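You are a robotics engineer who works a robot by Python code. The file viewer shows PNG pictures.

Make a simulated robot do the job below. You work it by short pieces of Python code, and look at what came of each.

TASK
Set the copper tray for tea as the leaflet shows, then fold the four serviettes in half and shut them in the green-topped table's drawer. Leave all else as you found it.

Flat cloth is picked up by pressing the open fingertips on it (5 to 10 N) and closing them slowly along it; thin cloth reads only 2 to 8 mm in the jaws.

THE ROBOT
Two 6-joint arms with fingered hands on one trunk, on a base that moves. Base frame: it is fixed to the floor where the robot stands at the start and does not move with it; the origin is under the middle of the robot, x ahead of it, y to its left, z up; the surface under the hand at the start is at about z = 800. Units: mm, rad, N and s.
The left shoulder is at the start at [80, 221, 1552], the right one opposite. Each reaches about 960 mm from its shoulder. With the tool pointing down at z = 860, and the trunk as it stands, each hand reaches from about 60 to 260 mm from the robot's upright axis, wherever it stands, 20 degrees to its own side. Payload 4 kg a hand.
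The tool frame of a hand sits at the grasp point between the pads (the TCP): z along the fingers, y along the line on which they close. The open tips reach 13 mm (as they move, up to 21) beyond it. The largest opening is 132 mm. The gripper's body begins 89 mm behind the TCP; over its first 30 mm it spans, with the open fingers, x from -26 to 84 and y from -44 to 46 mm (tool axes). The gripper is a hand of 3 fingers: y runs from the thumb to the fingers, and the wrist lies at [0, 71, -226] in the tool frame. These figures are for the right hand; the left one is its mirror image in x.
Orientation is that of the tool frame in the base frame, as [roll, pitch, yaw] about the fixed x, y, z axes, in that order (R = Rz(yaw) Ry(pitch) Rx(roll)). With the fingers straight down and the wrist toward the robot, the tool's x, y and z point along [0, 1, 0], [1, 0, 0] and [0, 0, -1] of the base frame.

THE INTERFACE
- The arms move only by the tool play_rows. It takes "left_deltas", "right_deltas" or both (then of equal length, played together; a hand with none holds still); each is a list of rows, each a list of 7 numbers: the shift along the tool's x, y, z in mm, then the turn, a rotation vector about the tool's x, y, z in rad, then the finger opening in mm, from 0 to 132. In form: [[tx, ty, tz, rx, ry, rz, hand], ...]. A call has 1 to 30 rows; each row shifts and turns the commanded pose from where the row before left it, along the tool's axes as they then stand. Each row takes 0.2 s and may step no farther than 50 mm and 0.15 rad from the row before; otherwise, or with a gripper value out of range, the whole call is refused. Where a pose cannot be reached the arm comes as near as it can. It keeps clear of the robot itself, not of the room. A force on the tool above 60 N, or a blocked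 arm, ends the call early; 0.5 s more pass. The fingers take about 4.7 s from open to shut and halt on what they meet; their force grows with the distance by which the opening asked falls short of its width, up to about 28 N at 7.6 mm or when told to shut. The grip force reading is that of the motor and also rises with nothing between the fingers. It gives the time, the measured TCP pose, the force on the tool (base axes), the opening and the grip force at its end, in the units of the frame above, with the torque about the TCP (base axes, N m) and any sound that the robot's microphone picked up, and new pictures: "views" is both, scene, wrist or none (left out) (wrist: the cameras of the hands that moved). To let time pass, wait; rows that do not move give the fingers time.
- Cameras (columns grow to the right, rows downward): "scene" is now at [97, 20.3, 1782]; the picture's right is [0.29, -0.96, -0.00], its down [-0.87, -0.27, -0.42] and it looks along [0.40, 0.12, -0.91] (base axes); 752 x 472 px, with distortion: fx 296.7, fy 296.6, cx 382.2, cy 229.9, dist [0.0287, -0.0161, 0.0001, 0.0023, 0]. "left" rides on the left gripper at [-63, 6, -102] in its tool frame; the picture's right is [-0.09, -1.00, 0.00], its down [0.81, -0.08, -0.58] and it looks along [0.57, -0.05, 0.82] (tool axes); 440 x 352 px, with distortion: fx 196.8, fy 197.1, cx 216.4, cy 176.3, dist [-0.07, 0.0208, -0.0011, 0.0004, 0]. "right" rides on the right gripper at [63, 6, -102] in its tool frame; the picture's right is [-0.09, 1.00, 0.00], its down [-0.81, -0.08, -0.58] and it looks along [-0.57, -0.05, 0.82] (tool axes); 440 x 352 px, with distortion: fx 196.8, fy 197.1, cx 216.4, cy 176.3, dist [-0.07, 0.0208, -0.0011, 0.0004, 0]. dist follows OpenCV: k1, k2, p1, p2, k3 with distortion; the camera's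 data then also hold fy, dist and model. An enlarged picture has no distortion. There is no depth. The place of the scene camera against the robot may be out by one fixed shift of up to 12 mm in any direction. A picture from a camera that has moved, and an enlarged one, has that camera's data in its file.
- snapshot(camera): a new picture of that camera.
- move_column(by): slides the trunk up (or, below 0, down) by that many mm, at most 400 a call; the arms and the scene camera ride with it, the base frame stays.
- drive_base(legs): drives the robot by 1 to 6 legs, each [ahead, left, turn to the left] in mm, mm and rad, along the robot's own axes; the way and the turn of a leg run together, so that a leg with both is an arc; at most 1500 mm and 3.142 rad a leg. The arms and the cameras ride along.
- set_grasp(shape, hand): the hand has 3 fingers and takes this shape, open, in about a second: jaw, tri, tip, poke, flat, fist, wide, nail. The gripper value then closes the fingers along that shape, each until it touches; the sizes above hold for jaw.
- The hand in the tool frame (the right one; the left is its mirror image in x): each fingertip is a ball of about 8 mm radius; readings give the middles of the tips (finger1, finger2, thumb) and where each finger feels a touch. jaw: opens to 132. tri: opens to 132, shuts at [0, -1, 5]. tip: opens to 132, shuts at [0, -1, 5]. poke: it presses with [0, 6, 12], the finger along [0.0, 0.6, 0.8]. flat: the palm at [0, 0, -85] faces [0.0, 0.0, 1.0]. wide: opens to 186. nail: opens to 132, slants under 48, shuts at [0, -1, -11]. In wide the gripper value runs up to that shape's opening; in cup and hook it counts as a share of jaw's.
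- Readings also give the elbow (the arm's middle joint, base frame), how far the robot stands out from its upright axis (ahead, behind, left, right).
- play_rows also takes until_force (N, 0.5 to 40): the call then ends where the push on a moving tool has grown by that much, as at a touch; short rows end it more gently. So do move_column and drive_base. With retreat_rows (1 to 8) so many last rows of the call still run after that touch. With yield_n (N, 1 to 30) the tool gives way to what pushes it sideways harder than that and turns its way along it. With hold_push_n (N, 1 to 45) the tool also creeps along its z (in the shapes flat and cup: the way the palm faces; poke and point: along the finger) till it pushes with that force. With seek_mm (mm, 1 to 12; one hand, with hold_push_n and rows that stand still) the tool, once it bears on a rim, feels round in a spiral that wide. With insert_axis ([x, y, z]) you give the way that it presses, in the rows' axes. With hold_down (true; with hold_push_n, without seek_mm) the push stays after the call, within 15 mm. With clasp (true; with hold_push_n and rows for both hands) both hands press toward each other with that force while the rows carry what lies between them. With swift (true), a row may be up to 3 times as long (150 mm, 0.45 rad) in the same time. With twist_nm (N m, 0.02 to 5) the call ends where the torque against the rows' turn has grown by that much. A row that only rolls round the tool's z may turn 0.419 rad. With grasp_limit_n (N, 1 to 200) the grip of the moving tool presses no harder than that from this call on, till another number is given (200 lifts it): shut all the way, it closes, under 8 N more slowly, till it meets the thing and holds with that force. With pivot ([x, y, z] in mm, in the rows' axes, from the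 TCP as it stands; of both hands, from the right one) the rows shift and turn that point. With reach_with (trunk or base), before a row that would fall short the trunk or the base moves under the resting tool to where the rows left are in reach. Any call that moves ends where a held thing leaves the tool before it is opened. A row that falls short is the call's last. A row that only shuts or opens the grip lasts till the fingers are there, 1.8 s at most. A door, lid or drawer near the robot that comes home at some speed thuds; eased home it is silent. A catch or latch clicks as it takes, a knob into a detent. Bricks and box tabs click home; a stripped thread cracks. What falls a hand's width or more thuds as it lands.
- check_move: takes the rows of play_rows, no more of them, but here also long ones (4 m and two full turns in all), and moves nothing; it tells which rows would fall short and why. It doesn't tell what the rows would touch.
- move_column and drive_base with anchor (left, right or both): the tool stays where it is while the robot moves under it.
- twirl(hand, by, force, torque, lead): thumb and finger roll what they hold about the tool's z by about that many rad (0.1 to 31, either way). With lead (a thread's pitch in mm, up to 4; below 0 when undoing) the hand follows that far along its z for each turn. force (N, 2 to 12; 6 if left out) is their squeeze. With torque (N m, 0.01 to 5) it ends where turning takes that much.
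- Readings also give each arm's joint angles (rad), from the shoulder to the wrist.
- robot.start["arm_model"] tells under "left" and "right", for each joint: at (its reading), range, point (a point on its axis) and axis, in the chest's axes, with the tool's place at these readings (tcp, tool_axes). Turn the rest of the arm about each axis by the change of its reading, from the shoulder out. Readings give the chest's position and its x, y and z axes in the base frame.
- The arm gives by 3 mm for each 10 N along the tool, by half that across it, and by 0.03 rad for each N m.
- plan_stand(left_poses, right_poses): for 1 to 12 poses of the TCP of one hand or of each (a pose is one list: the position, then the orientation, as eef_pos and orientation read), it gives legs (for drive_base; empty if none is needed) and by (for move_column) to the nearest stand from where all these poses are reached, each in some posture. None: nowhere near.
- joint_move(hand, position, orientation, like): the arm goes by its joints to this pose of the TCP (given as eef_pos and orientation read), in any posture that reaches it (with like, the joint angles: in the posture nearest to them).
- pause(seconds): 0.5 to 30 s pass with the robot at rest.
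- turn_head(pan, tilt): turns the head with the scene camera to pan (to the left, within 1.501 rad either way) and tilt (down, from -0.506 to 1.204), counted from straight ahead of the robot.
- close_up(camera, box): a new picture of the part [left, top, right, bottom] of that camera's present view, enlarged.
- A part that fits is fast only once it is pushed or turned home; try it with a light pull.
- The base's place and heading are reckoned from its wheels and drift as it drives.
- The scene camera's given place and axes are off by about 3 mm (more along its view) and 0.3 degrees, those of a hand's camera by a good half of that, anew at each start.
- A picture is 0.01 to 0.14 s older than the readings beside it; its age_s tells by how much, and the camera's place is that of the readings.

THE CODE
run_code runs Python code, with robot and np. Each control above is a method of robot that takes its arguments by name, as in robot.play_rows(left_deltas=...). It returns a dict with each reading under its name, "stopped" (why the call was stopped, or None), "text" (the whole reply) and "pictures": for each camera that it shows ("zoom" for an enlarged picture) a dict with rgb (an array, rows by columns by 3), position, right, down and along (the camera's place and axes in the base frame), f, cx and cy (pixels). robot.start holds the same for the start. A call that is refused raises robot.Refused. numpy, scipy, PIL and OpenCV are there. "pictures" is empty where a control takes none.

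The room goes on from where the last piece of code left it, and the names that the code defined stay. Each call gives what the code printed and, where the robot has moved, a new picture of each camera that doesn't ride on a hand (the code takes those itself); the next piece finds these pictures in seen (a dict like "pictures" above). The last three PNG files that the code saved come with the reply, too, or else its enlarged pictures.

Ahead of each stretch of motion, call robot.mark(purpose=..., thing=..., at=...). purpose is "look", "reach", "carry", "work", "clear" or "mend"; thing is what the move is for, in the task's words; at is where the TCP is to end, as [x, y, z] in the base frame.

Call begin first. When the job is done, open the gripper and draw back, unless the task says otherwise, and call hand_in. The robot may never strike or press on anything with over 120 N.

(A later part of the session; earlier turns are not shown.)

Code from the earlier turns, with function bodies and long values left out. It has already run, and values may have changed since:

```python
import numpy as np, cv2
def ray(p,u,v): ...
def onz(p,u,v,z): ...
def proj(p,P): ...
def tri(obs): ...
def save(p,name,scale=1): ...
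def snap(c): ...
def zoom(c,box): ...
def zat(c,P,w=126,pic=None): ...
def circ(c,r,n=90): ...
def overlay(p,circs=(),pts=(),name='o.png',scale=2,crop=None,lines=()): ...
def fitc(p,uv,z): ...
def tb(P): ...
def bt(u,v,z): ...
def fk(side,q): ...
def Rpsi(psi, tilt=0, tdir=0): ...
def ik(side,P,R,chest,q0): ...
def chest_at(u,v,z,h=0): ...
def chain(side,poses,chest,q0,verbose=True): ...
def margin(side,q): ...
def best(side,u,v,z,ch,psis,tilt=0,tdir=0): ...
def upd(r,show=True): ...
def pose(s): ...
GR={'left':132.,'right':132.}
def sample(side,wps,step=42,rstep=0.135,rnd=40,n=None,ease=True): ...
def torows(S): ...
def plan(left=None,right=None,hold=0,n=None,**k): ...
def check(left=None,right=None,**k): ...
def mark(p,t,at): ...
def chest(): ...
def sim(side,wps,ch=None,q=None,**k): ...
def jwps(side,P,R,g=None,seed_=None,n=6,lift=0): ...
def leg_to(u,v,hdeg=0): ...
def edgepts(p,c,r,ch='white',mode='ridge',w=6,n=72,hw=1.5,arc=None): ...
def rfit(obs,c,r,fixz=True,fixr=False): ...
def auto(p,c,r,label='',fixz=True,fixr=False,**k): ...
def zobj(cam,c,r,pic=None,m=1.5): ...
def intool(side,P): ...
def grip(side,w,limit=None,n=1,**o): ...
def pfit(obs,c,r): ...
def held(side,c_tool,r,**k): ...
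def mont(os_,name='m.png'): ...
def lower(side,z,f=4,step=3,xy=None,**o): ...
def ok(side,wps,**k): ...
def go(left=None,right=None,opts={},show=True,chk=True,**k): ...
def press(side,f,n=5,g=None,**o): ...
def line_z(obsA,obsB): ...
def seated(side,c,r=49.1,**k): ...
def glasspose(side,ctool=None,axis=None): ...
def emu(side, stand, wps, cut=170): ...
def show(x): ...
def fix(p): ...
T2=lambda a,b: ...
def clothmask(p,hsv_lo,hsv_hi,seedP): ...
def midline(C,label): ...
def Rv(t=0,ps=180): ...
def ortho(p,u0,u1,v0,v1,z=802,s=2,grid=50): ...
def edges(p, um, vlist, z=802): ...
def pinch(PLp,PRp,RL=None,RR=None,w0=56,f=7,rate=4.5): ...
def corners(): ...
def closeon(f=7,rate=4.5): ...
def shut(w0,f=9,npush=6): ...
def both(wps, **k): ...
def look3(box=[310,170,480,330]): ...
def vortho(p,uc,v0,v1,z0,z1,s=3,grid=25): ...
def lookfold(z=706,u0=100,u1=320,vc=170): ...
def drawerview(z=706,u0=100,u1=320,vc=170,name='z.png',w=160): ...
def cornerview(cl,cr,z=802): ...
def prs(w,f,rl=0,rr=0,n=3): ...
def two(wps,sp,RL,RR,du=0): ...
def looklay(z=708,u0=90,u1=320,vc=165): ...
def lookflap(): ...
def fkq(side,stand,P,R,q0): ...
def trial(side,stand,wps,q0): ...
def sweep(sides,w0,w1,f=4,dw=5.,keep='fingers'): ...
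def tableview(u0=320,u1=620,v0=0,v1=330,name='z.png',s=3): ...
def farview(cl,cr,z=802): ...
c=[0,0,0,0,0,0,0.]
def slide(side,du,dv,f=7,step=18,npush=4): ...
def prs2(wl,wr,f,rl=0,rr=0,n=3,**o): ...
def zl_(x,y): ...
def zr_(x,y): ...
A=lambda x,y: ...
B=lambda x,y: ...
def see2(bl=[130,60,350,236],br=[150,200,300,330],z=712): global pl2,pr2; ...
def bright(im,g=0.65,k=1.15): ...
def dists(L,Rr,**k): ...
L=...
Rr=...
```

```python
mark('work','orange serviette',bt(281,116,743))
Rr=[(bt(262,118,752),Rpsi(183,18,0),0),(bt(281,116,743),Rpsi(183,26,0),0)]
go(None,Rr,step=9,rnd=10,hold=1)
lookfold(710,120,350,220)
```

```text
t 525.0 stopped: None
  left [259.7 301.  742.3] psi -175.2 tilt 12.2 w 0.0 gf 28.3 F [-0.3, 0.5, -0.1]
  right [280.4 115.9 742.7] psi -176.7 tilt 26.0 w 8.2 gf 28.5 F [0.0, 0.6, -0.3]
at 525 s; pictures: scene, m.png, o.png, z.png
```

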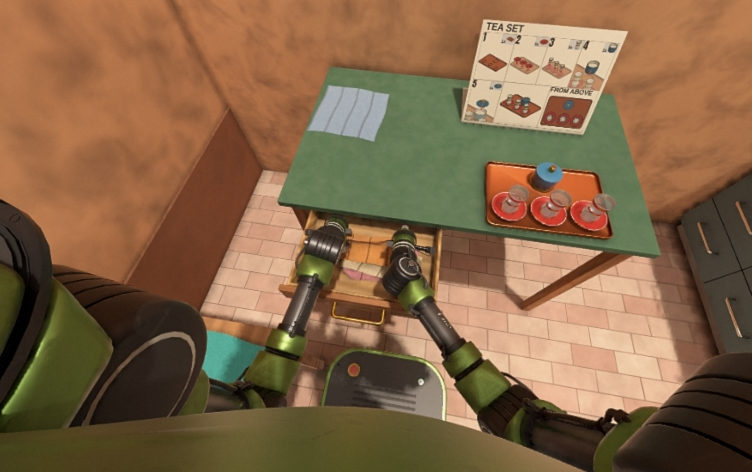

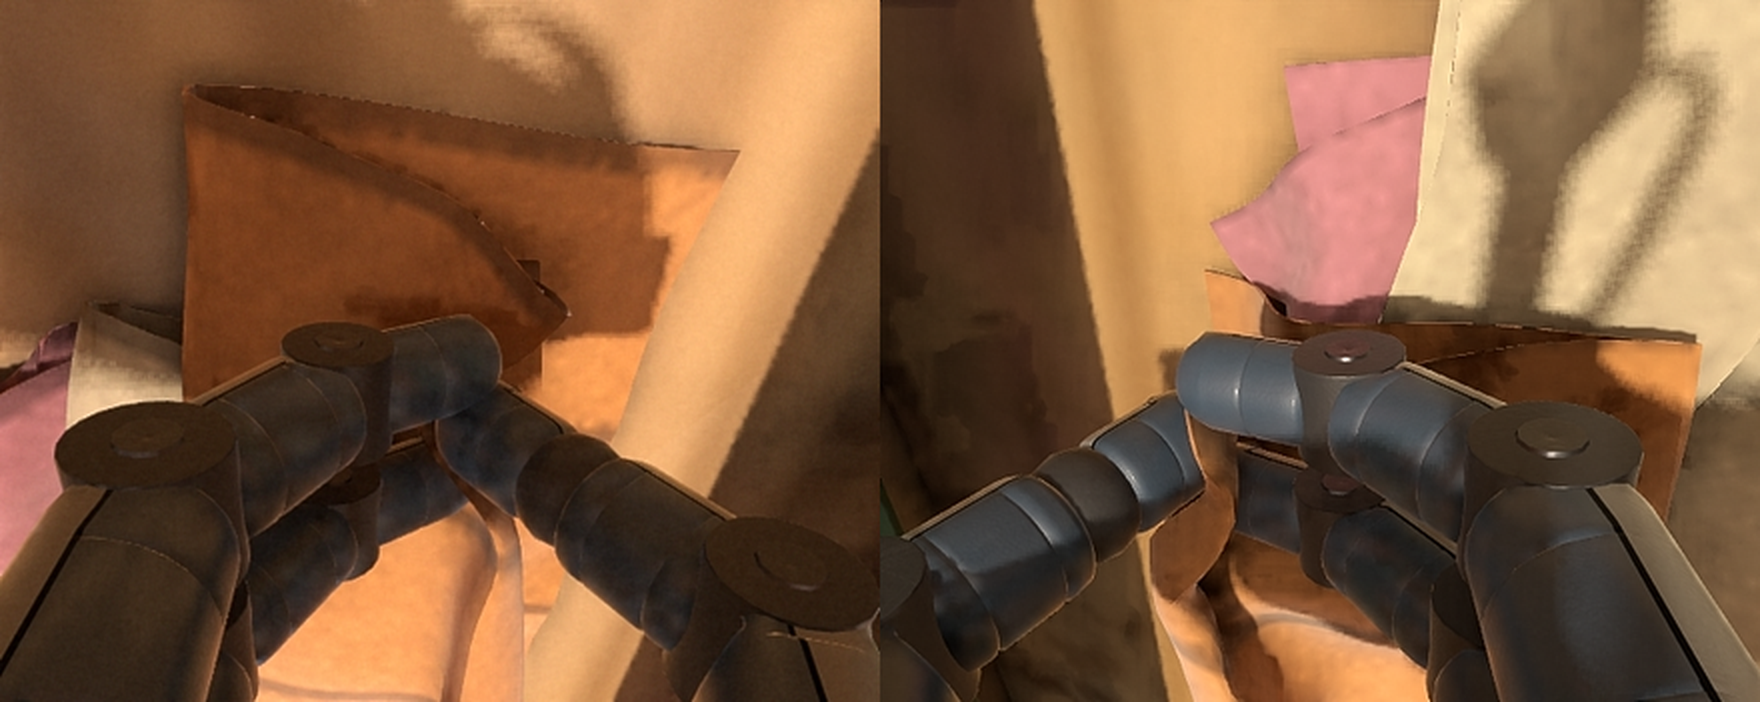

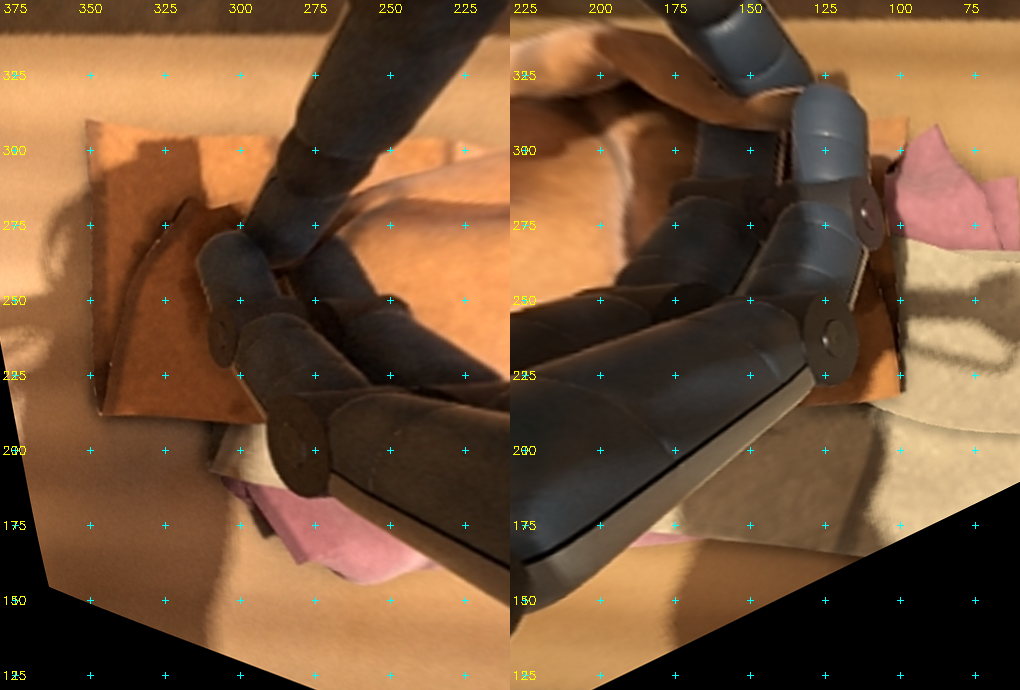

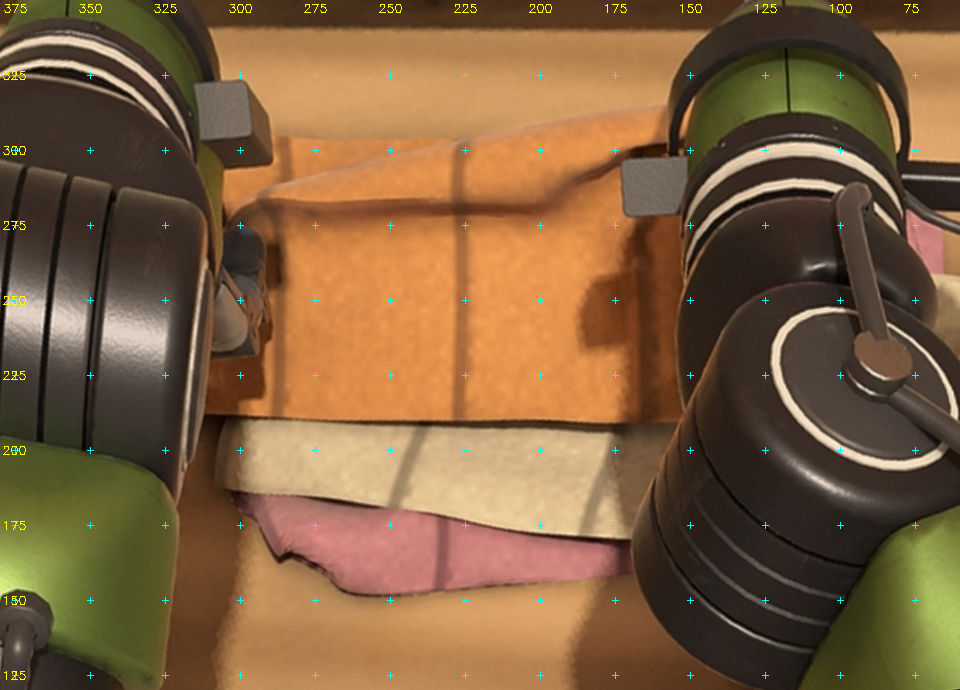

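```python
mark('clear','orange serviette',bt(250,116,830))
z18=[0,0,0,0,0,0,20.]
r=robot.play_rows(left_deltas=[z18],right_deltas=[z18]);GR['left']=GR['right']=20.;upd(r)
go([(bt(254,301,772),Rpsi(185,8,0),26),(bt(252,301,835),Rpsi(185,2,0),34)],[(bt(268,116,772),Rpsi(183,22,0),26),(bt(256,112,835),Rpsi(183,4,0),34)],step=18,hold=1)
pl2=snap('left');pr2=snap('right')
save(np.hstack([pl2['rgb'],pr2['rgb']]),'m.png',2)
a=ortho(pl2,140,360,210,380,712,s=3,grid=25)[0];b=ortho(pr2,140,360,40,210,712,s=3,grid=25)[0]
save(bright(np.hstack([a,b]),0.8,1.05),'o.png',1)
drawerview(712,130,350,215)
```

```text
t 526.1 stopped: None
  left [259.7 301.1 742.2] psi -175.2 tilt 12.2 w 22.1 gf 0.1 F [-0.3, 0.7, 0.0]
  right [280.5 115.8 742.8] psi -176.7 tilt 26.0 w 20.1 gf 0.1 F [0.0, 0.2, -0.2]
t 528.1 stopped: None
  left [252.5 300.4 835.3] psi -174.9 tilt 2.0 w 34.0 gf 0.0 F [-0.1, 0.7, -0.6]
  right [255.9 112.5 835.6] psi -177.0 tilt 3.9 w 32.6 gf 0.1 F [0.0, 0.1, -0.3]
at 528 s; pictures: scene, m.png, o.png, z.png
```

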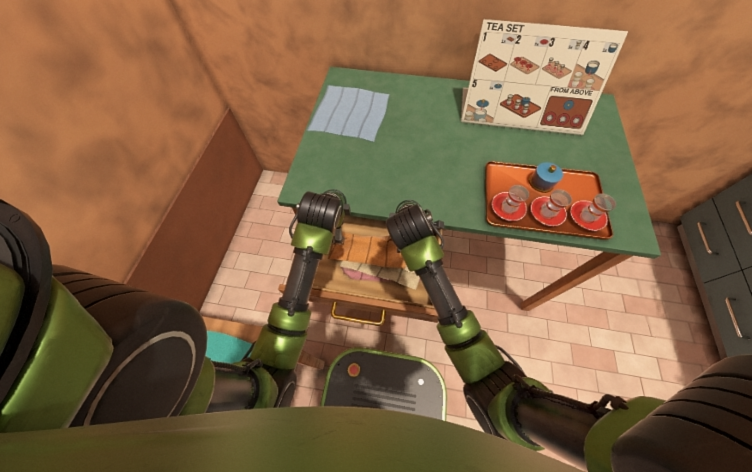

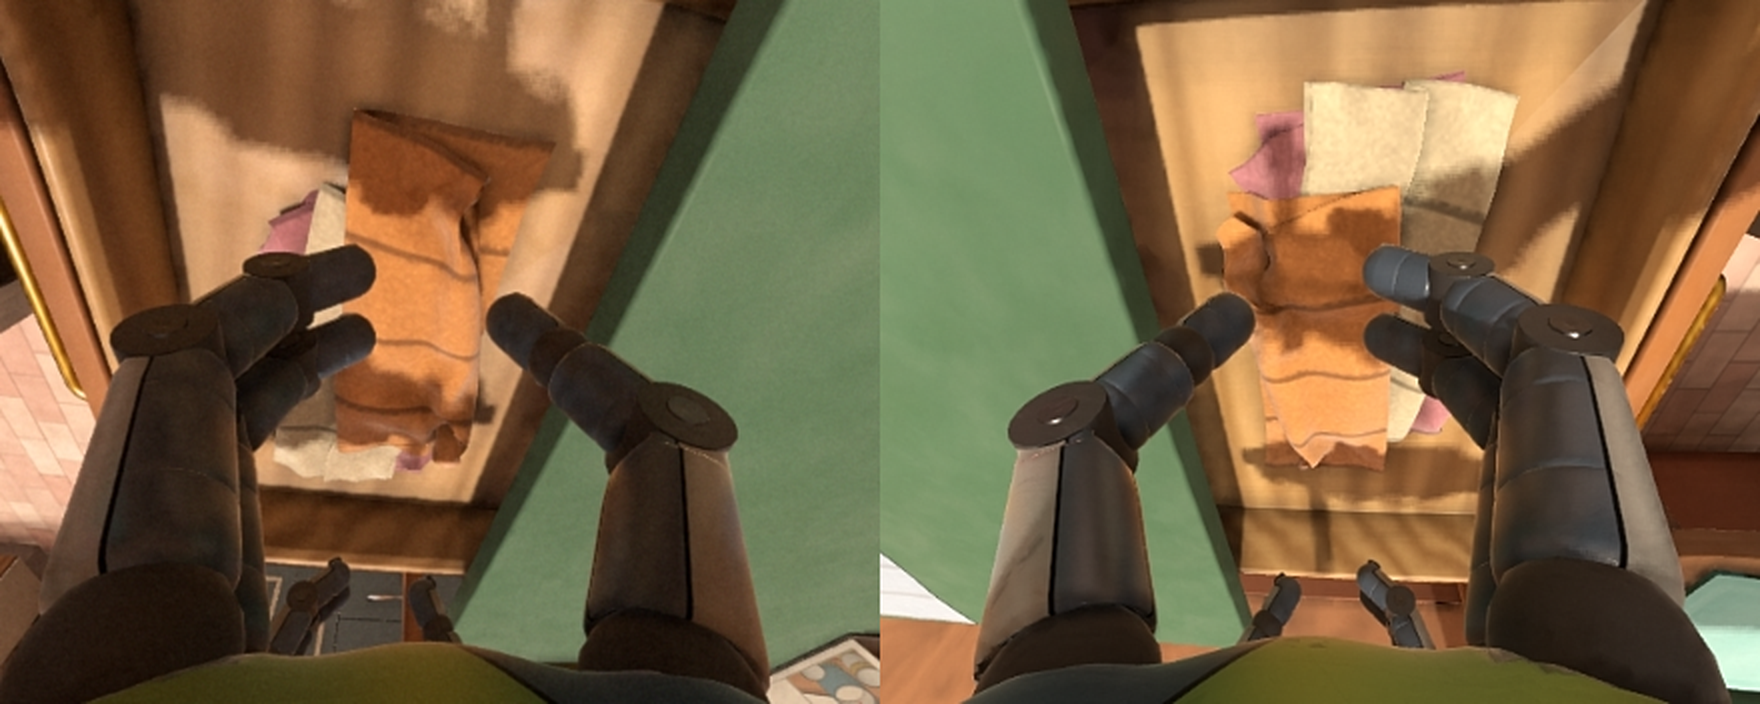

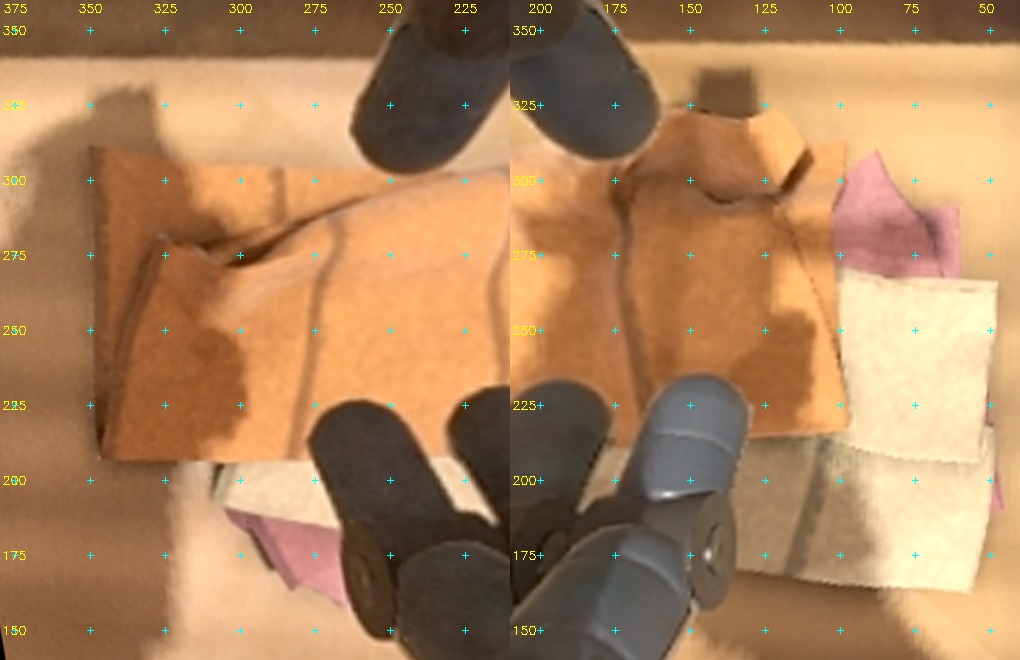

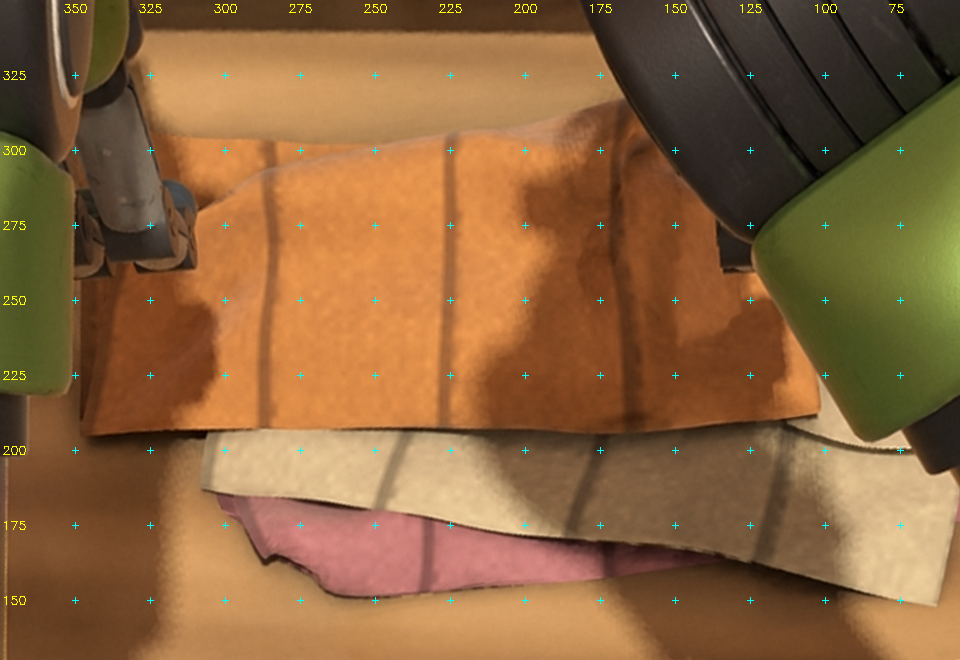

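```python
za=zoom('left',[170,45,290,145]);zb=zoom('right',[175,180,265,245]);zc=zoom('right',[160,80,240,170]);zd=zoom('left',[180,185,250,245])
save(np.hstack([bright(za['rgb'],0.7,1.15),zb['rgb']]),'m.png',2);save(np.hstack([bright(zc['rgb'],0.8,1.05),bright(zd['rgb'],0.8,1.05)]),'o.png',2)
```

```text
at 528 s; pictures: m.png, o.png
```

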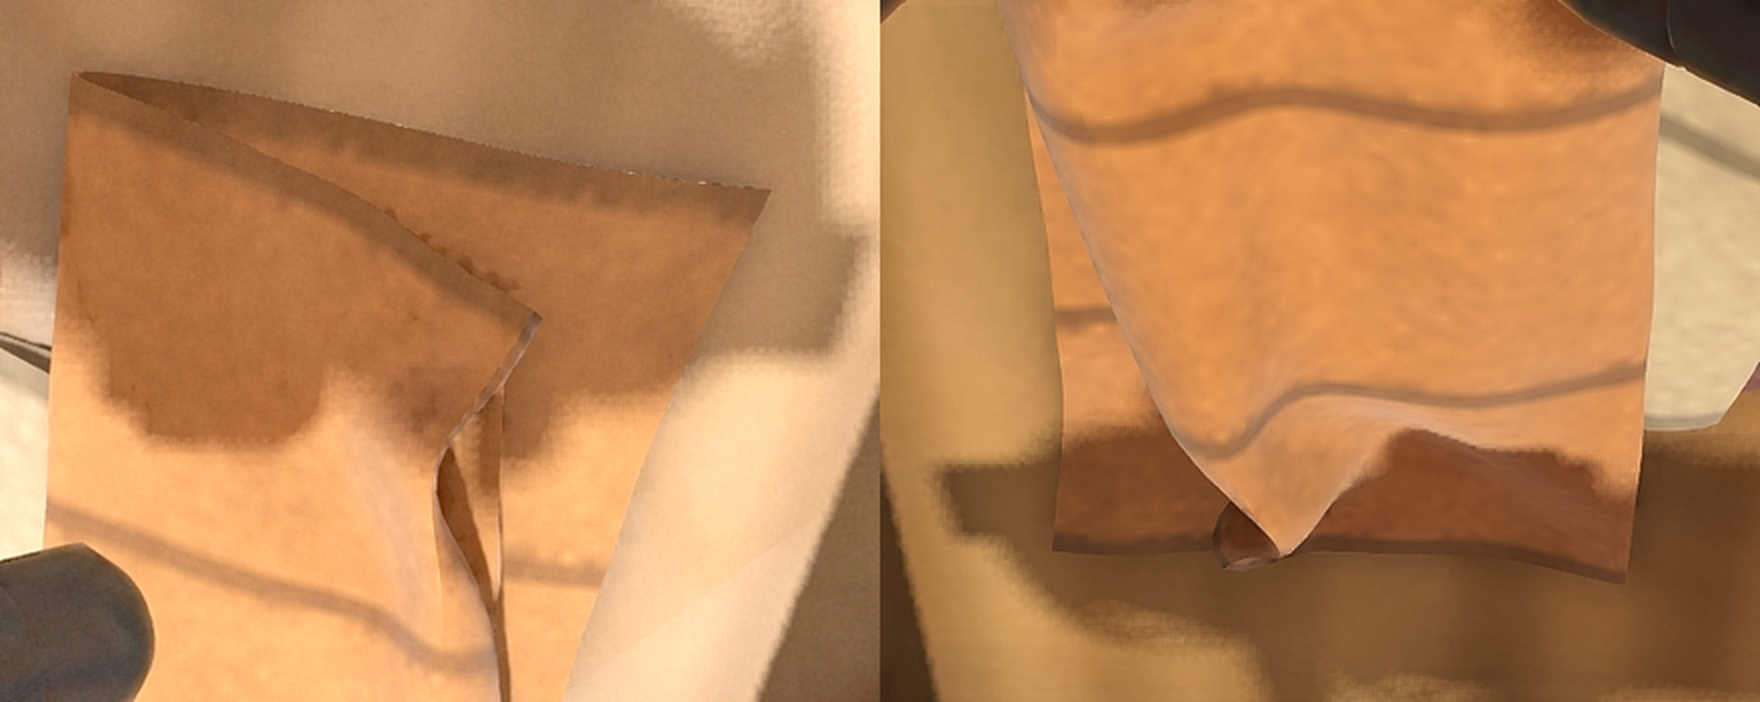

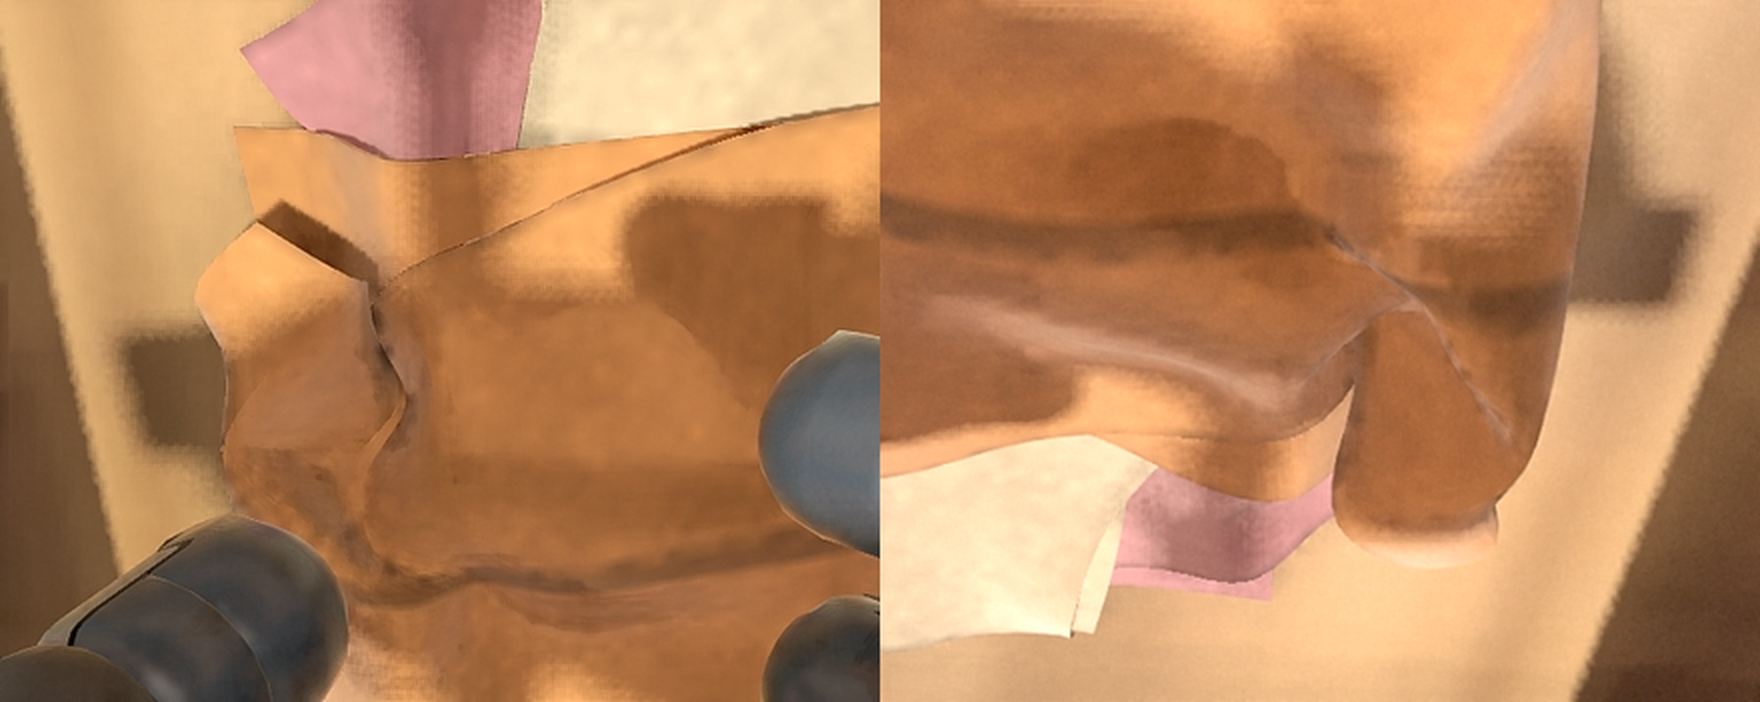

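```python
A=lambda x,y:(za,x/2,y/2);B=lambda x,y:(zb,(x-880)/2,y/2);C_=lambda x,y:(zc,x/2,y/2);D=lambda x,y:(zd,(x-880)/2,y/2)
for nm,o in dict(BL=[A(770,189),B(1054,550)],foldL=[A(75,72),B(1627,582)],crestend=[A(541,316),B(1226,570)],peak=[A(437,480),B(1285,555)],stripe=[A(450,660),B(1215,452)],TR=[C_(258,222),D(1440,568)],BRpink=[(pr2,(1256-880)/2,114/2),D(1272,600)]).items():
    X=tri(o);print(nm,tb(X[0]),X[1])
```

```text
BL [318.6 349.9 698.6] [1.7, 1.7]
foldL [208.3 346.4 705.6] [1.3, 1.3]
crestend [282.  328.3 719.5] [1.0, 1.0]
peak [269.4 305.2 734.3] [1.1, 1.1]
stripe [278.4 277.5 736.8] [1.8, 1.8]
TR [306.  107.2 728.4] [0.2, 0.2]
BRpink [291.5  61.1 700.6] [1.9, 1.9]
at 528 s; pictures: none, as the robot has not moved
```

```python
mark('mend','orange serviette',bt(271,305,732))
L=[(bt(262,304,775),Rpsi(185,16,0),28),(bt(271,305,732),Rpsi(185,22,0),26)]
check(L,None,step=16)
go(L,None,step=16,opts={})
save(bright(zoom('left',[150,70,310,220])['rgb']),'z.png',2)
r=robot.play_rows(left_deltas=[c,c],grasp_limit_n=200);GR['left']=0.;upd(r);print(r['left_fingertips'])
save(np.hstack([bright(zoom('left',[150,70,310,220])['rgb']),zoom('right',[175,180,265,255])['rgb']]),'m.png',2)
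```

```text
8 rows: every row is in reach
left fingertips at the last pose, as now bent (base frame): [[299.0, 267.0, 717.0], [297.0, 243.0, 718.0], [345.0, 252.0, 738.0]]
t 530.2 stopped: None
  left [270.5 304.9 731.7] psi -174.5 tilt 22.1 w 26.2 gf 0.1 F [-0.4, 0.5, 0.3]
  right [256.1 112.6 835.4] psi -177.0 tilt 3.9 w 32.6 gf 0.1 F [0.3, -0.3, -0.3]
t 532.1 stopped: None
  left [270.6 305.  731.8] psi -174.5 tilt 22.1 w 0.0 gf 27.8 F [-0.9, 0.3, 0.4]
  right [256.1 112.6 835.4] psi -177.0 tilt 3.9 w 32.6 gf 0.1 F [0.1, -0.2, -0.2]
[[-11.0, 4.0, 6.0], [11.5, 4.5, 6.7], [0.2, -4.7, 4.2]]
at 532 s; pictures: scene, z.png, m.png
```

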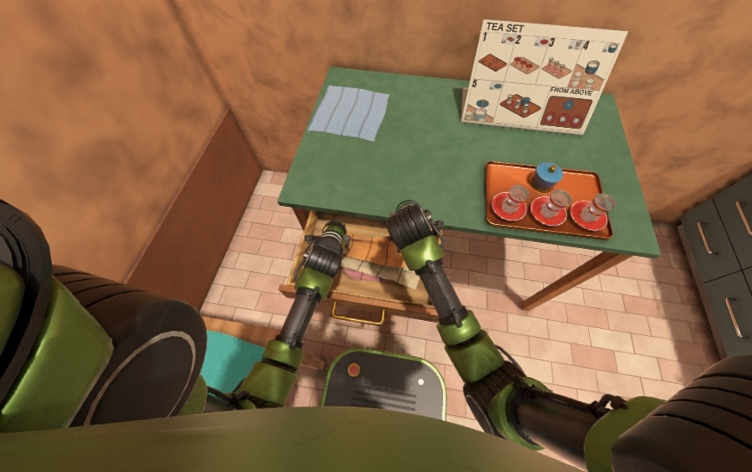

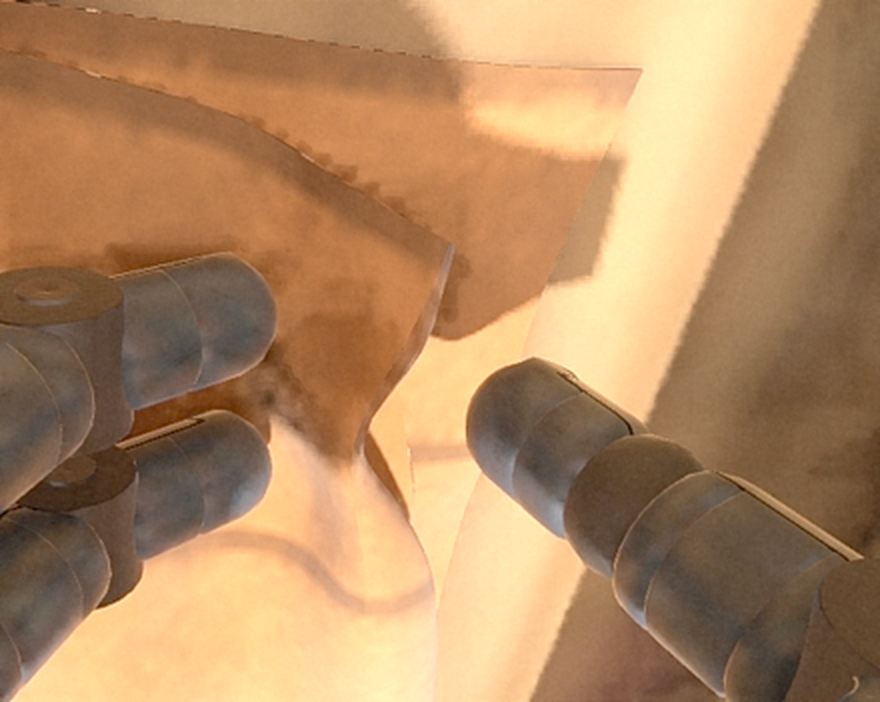

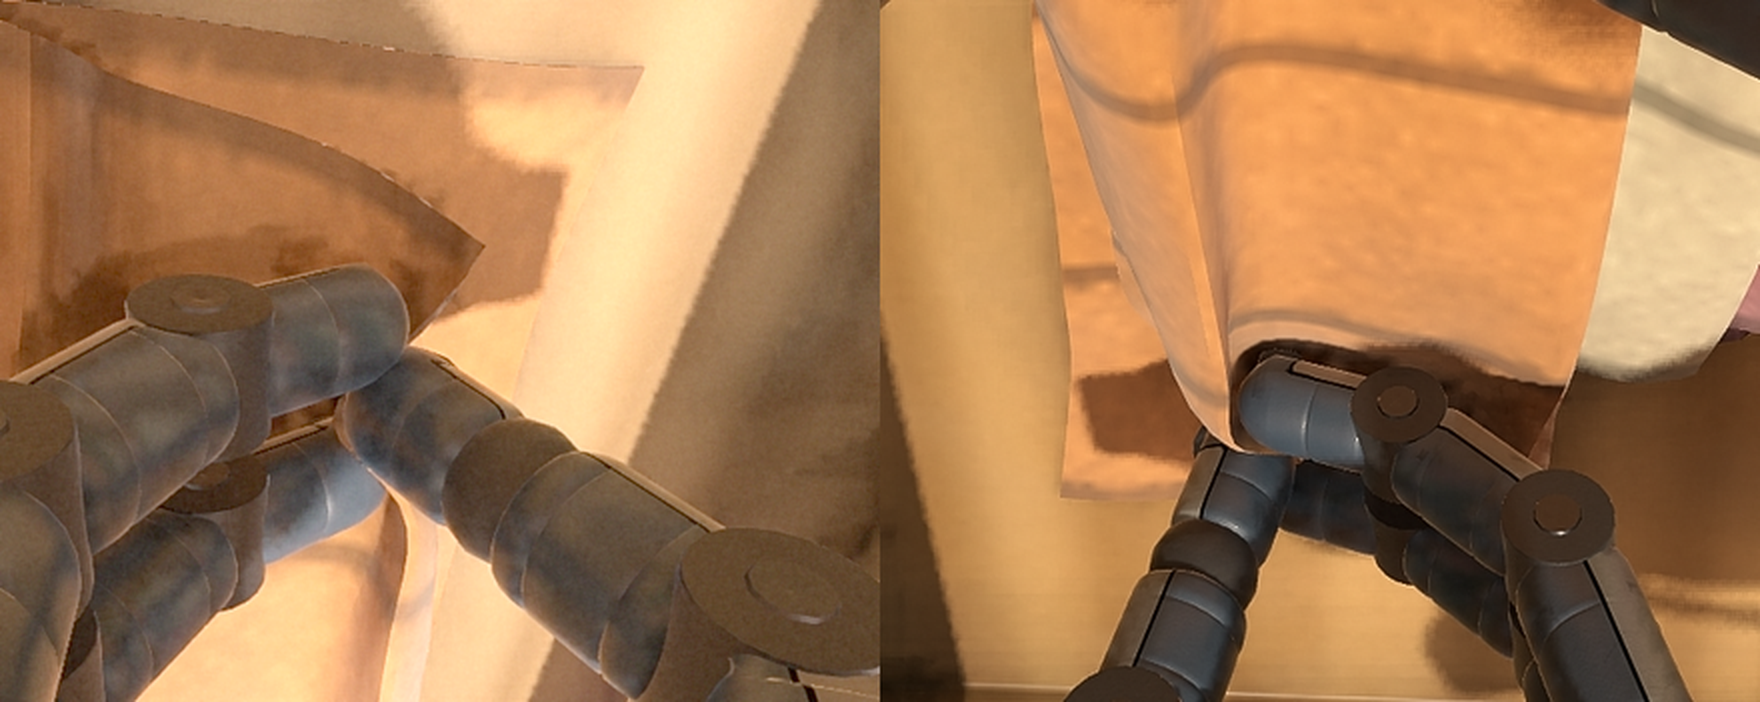

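```python
mark('mend','orange serviette',bt(294,319,733))
L=[(bt(278,311,745),Rpsi(185,27,0),0),(bt(295,319,743),Rpsi(185,34,0),0),(bt(294,319,734),Rpsi(185,34,0),0)]
check(L,None,step=7,rnd=4)
go(L,None,step=7,rnd=4,hold=1)
pl2=snap('left');pr2=snap('right')
save(np.hstack([bright(zoom('left',[120,60,320,220])['rgb']),zoom('right',[160,170,275,262])['rgb']]),'m.png',2)
a=ortho(pl2,140,360,210,380,706,s=3,grid=25)[0];b=ortho(pr2,140,360,40,210,712,s=3,grid=25)[0]
save(bright(np.hstack([a,b]),0.8,1.05),'o.png',1)
```

```text
8 rows: every row is in reach
left fingertips at the last pose, as now bent (base frame): [[346.0, 275.0, 726.0], [344.0, 251.0, 727.0], [351.0, 263.0, 734.0]]
t 534.2 stopped: None
  left [293.7 318.7 734.1] psi -174.0 tilt 33.8 w 0.0 gf 28.2 F [-0.9, 0.3, 0.0]
  right [256.1 112.6 835.4] psi -177.0 tilt 3.9 w 32.6 gf 0.1 F [0.0, -0.1, -0.1]
at 534 s; pictures: scene, m.png, o.png
```

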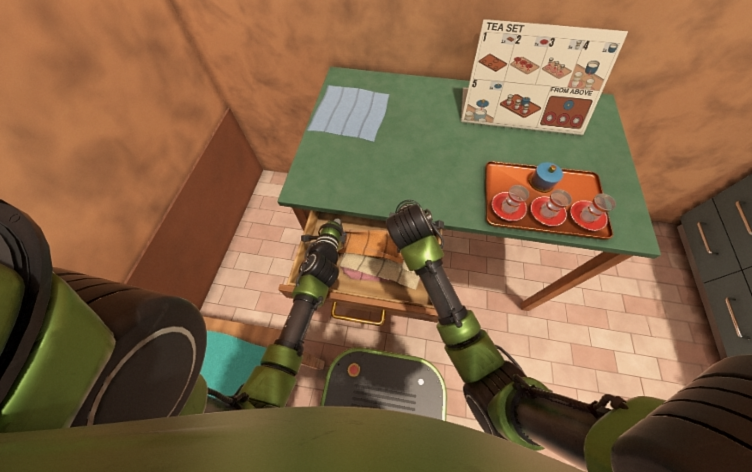

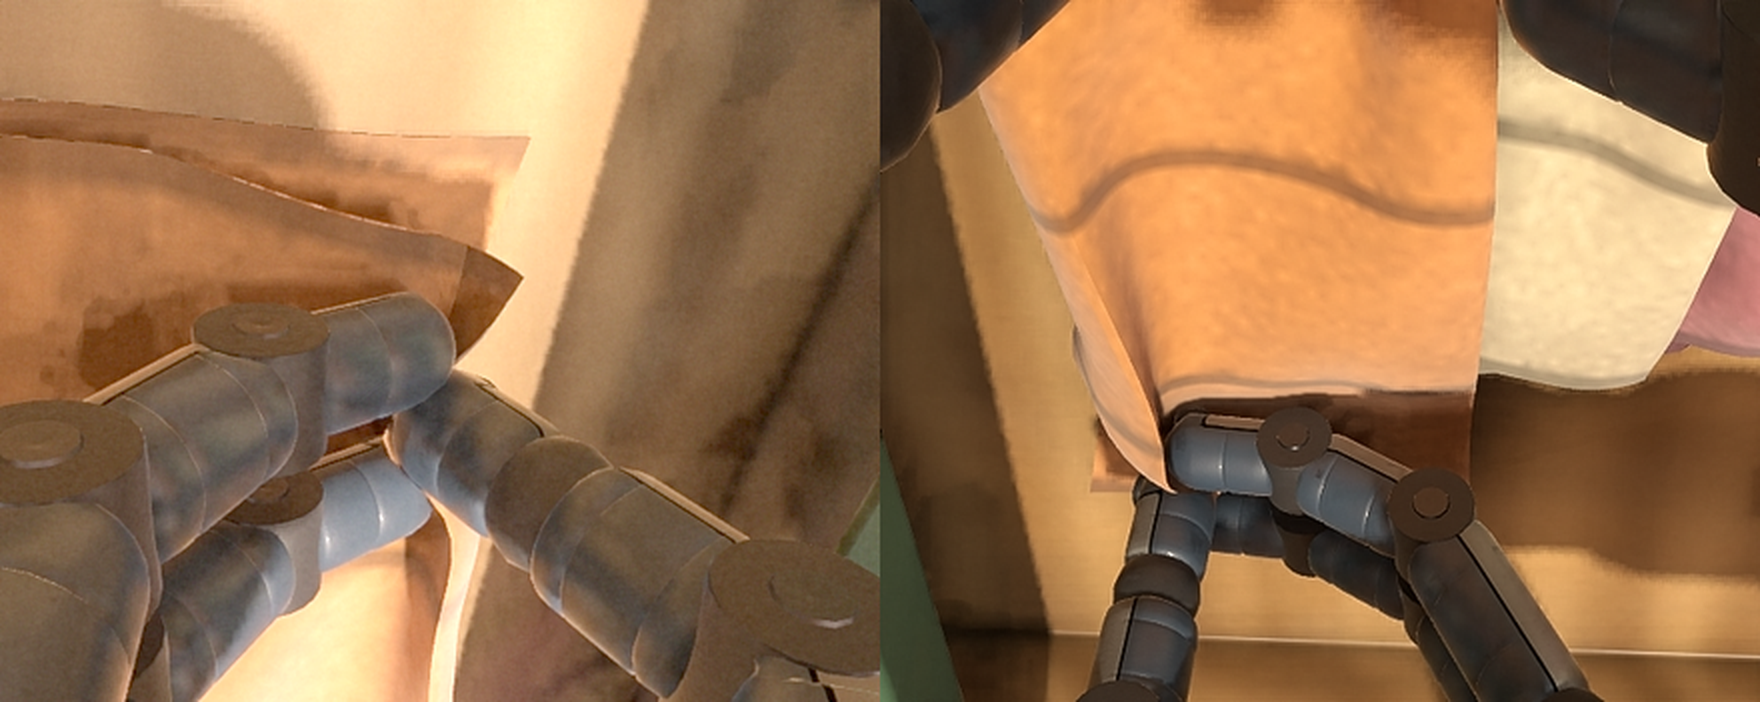

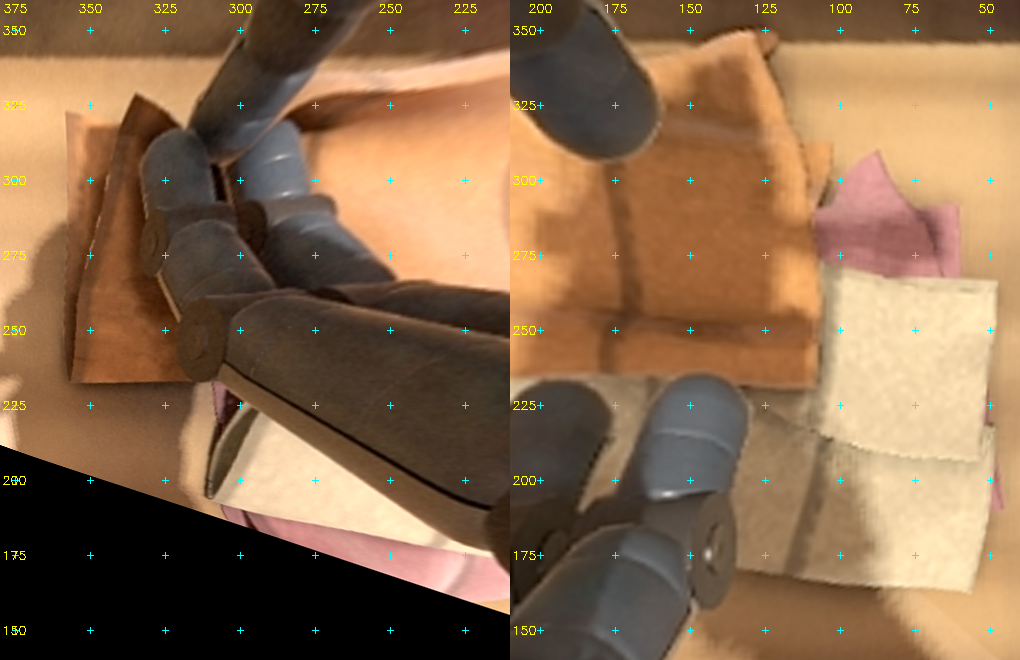

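```python
zc=zoom('right',[130,70,290,190]);zd=zoom('left',[130,215,260,320])
save(np.hstack([bright(zc['rgb'],0.8,1.05),bright(zd['rgb'],0.8,1.05)]),'o.png',2)
drawerview(712,130,360,215)
```

```text
at 534 s; pictures: o.png, z.png
```

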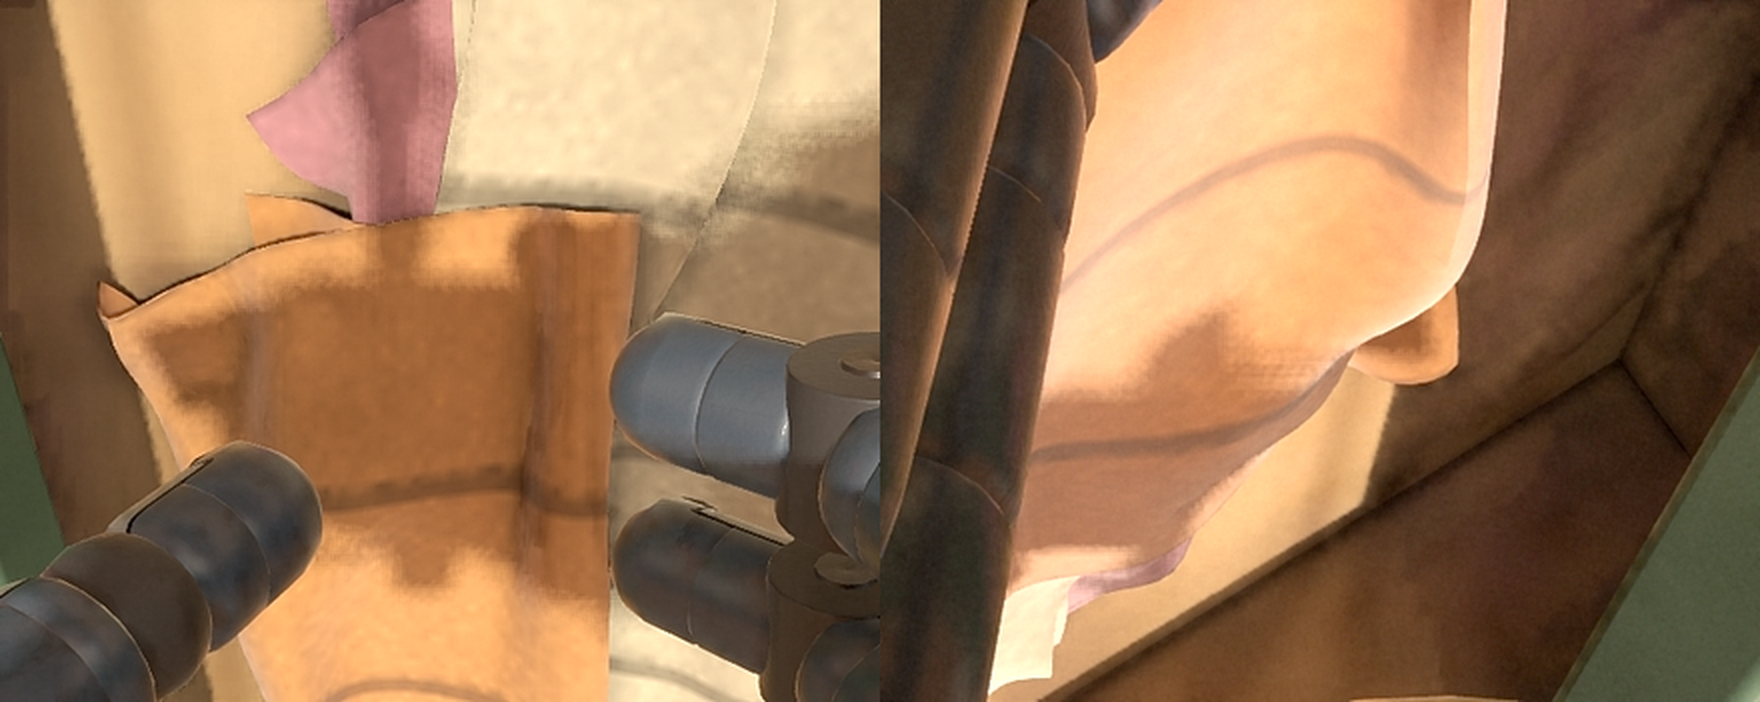

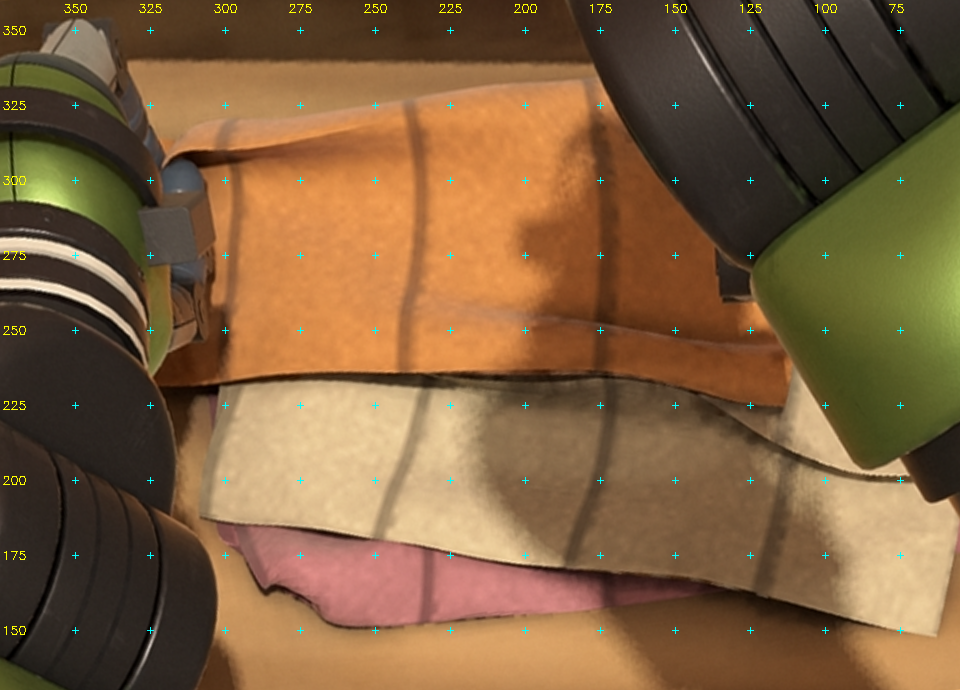

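```python
mark('mend','orange serviette',bt(285,318,732))
go([(bt(285,318,732),Rpsi(183,30,0),0)],None,step=5,hold=1)
pl2=snap('left');pr2=snap('right')
save(np.hstack([bright(zoom('left',[120,60,320,220])['rgb']),bright(zoom('right',[130,70,290,190])['rgb'],0.8,1.05)]),'m.png',2)
a=ortho(pl2,140,370,210,380,706,s=3,grid=25)[0];b=ortho(pr2,140,370,40,210,712,s=3,grid=25)[0]
save(bright(np.hstack([a,b]),0.8,1.05),'o.png',1)
```

```text
t 535.4 stopped: None
  left [285.5 318.3 731.9] psi -176.5 tilt 29.9 w 0.0 gf 27.4 F [-0.3, 0.5, -0.2]
  right [256.2 112.6 835.4] psi -177.0 tilt 3.9 w 32.6 gf 0.1 F [0.3, -0.2, -0.4]
at 535 s; pictures: scene, m.png, o.png
```

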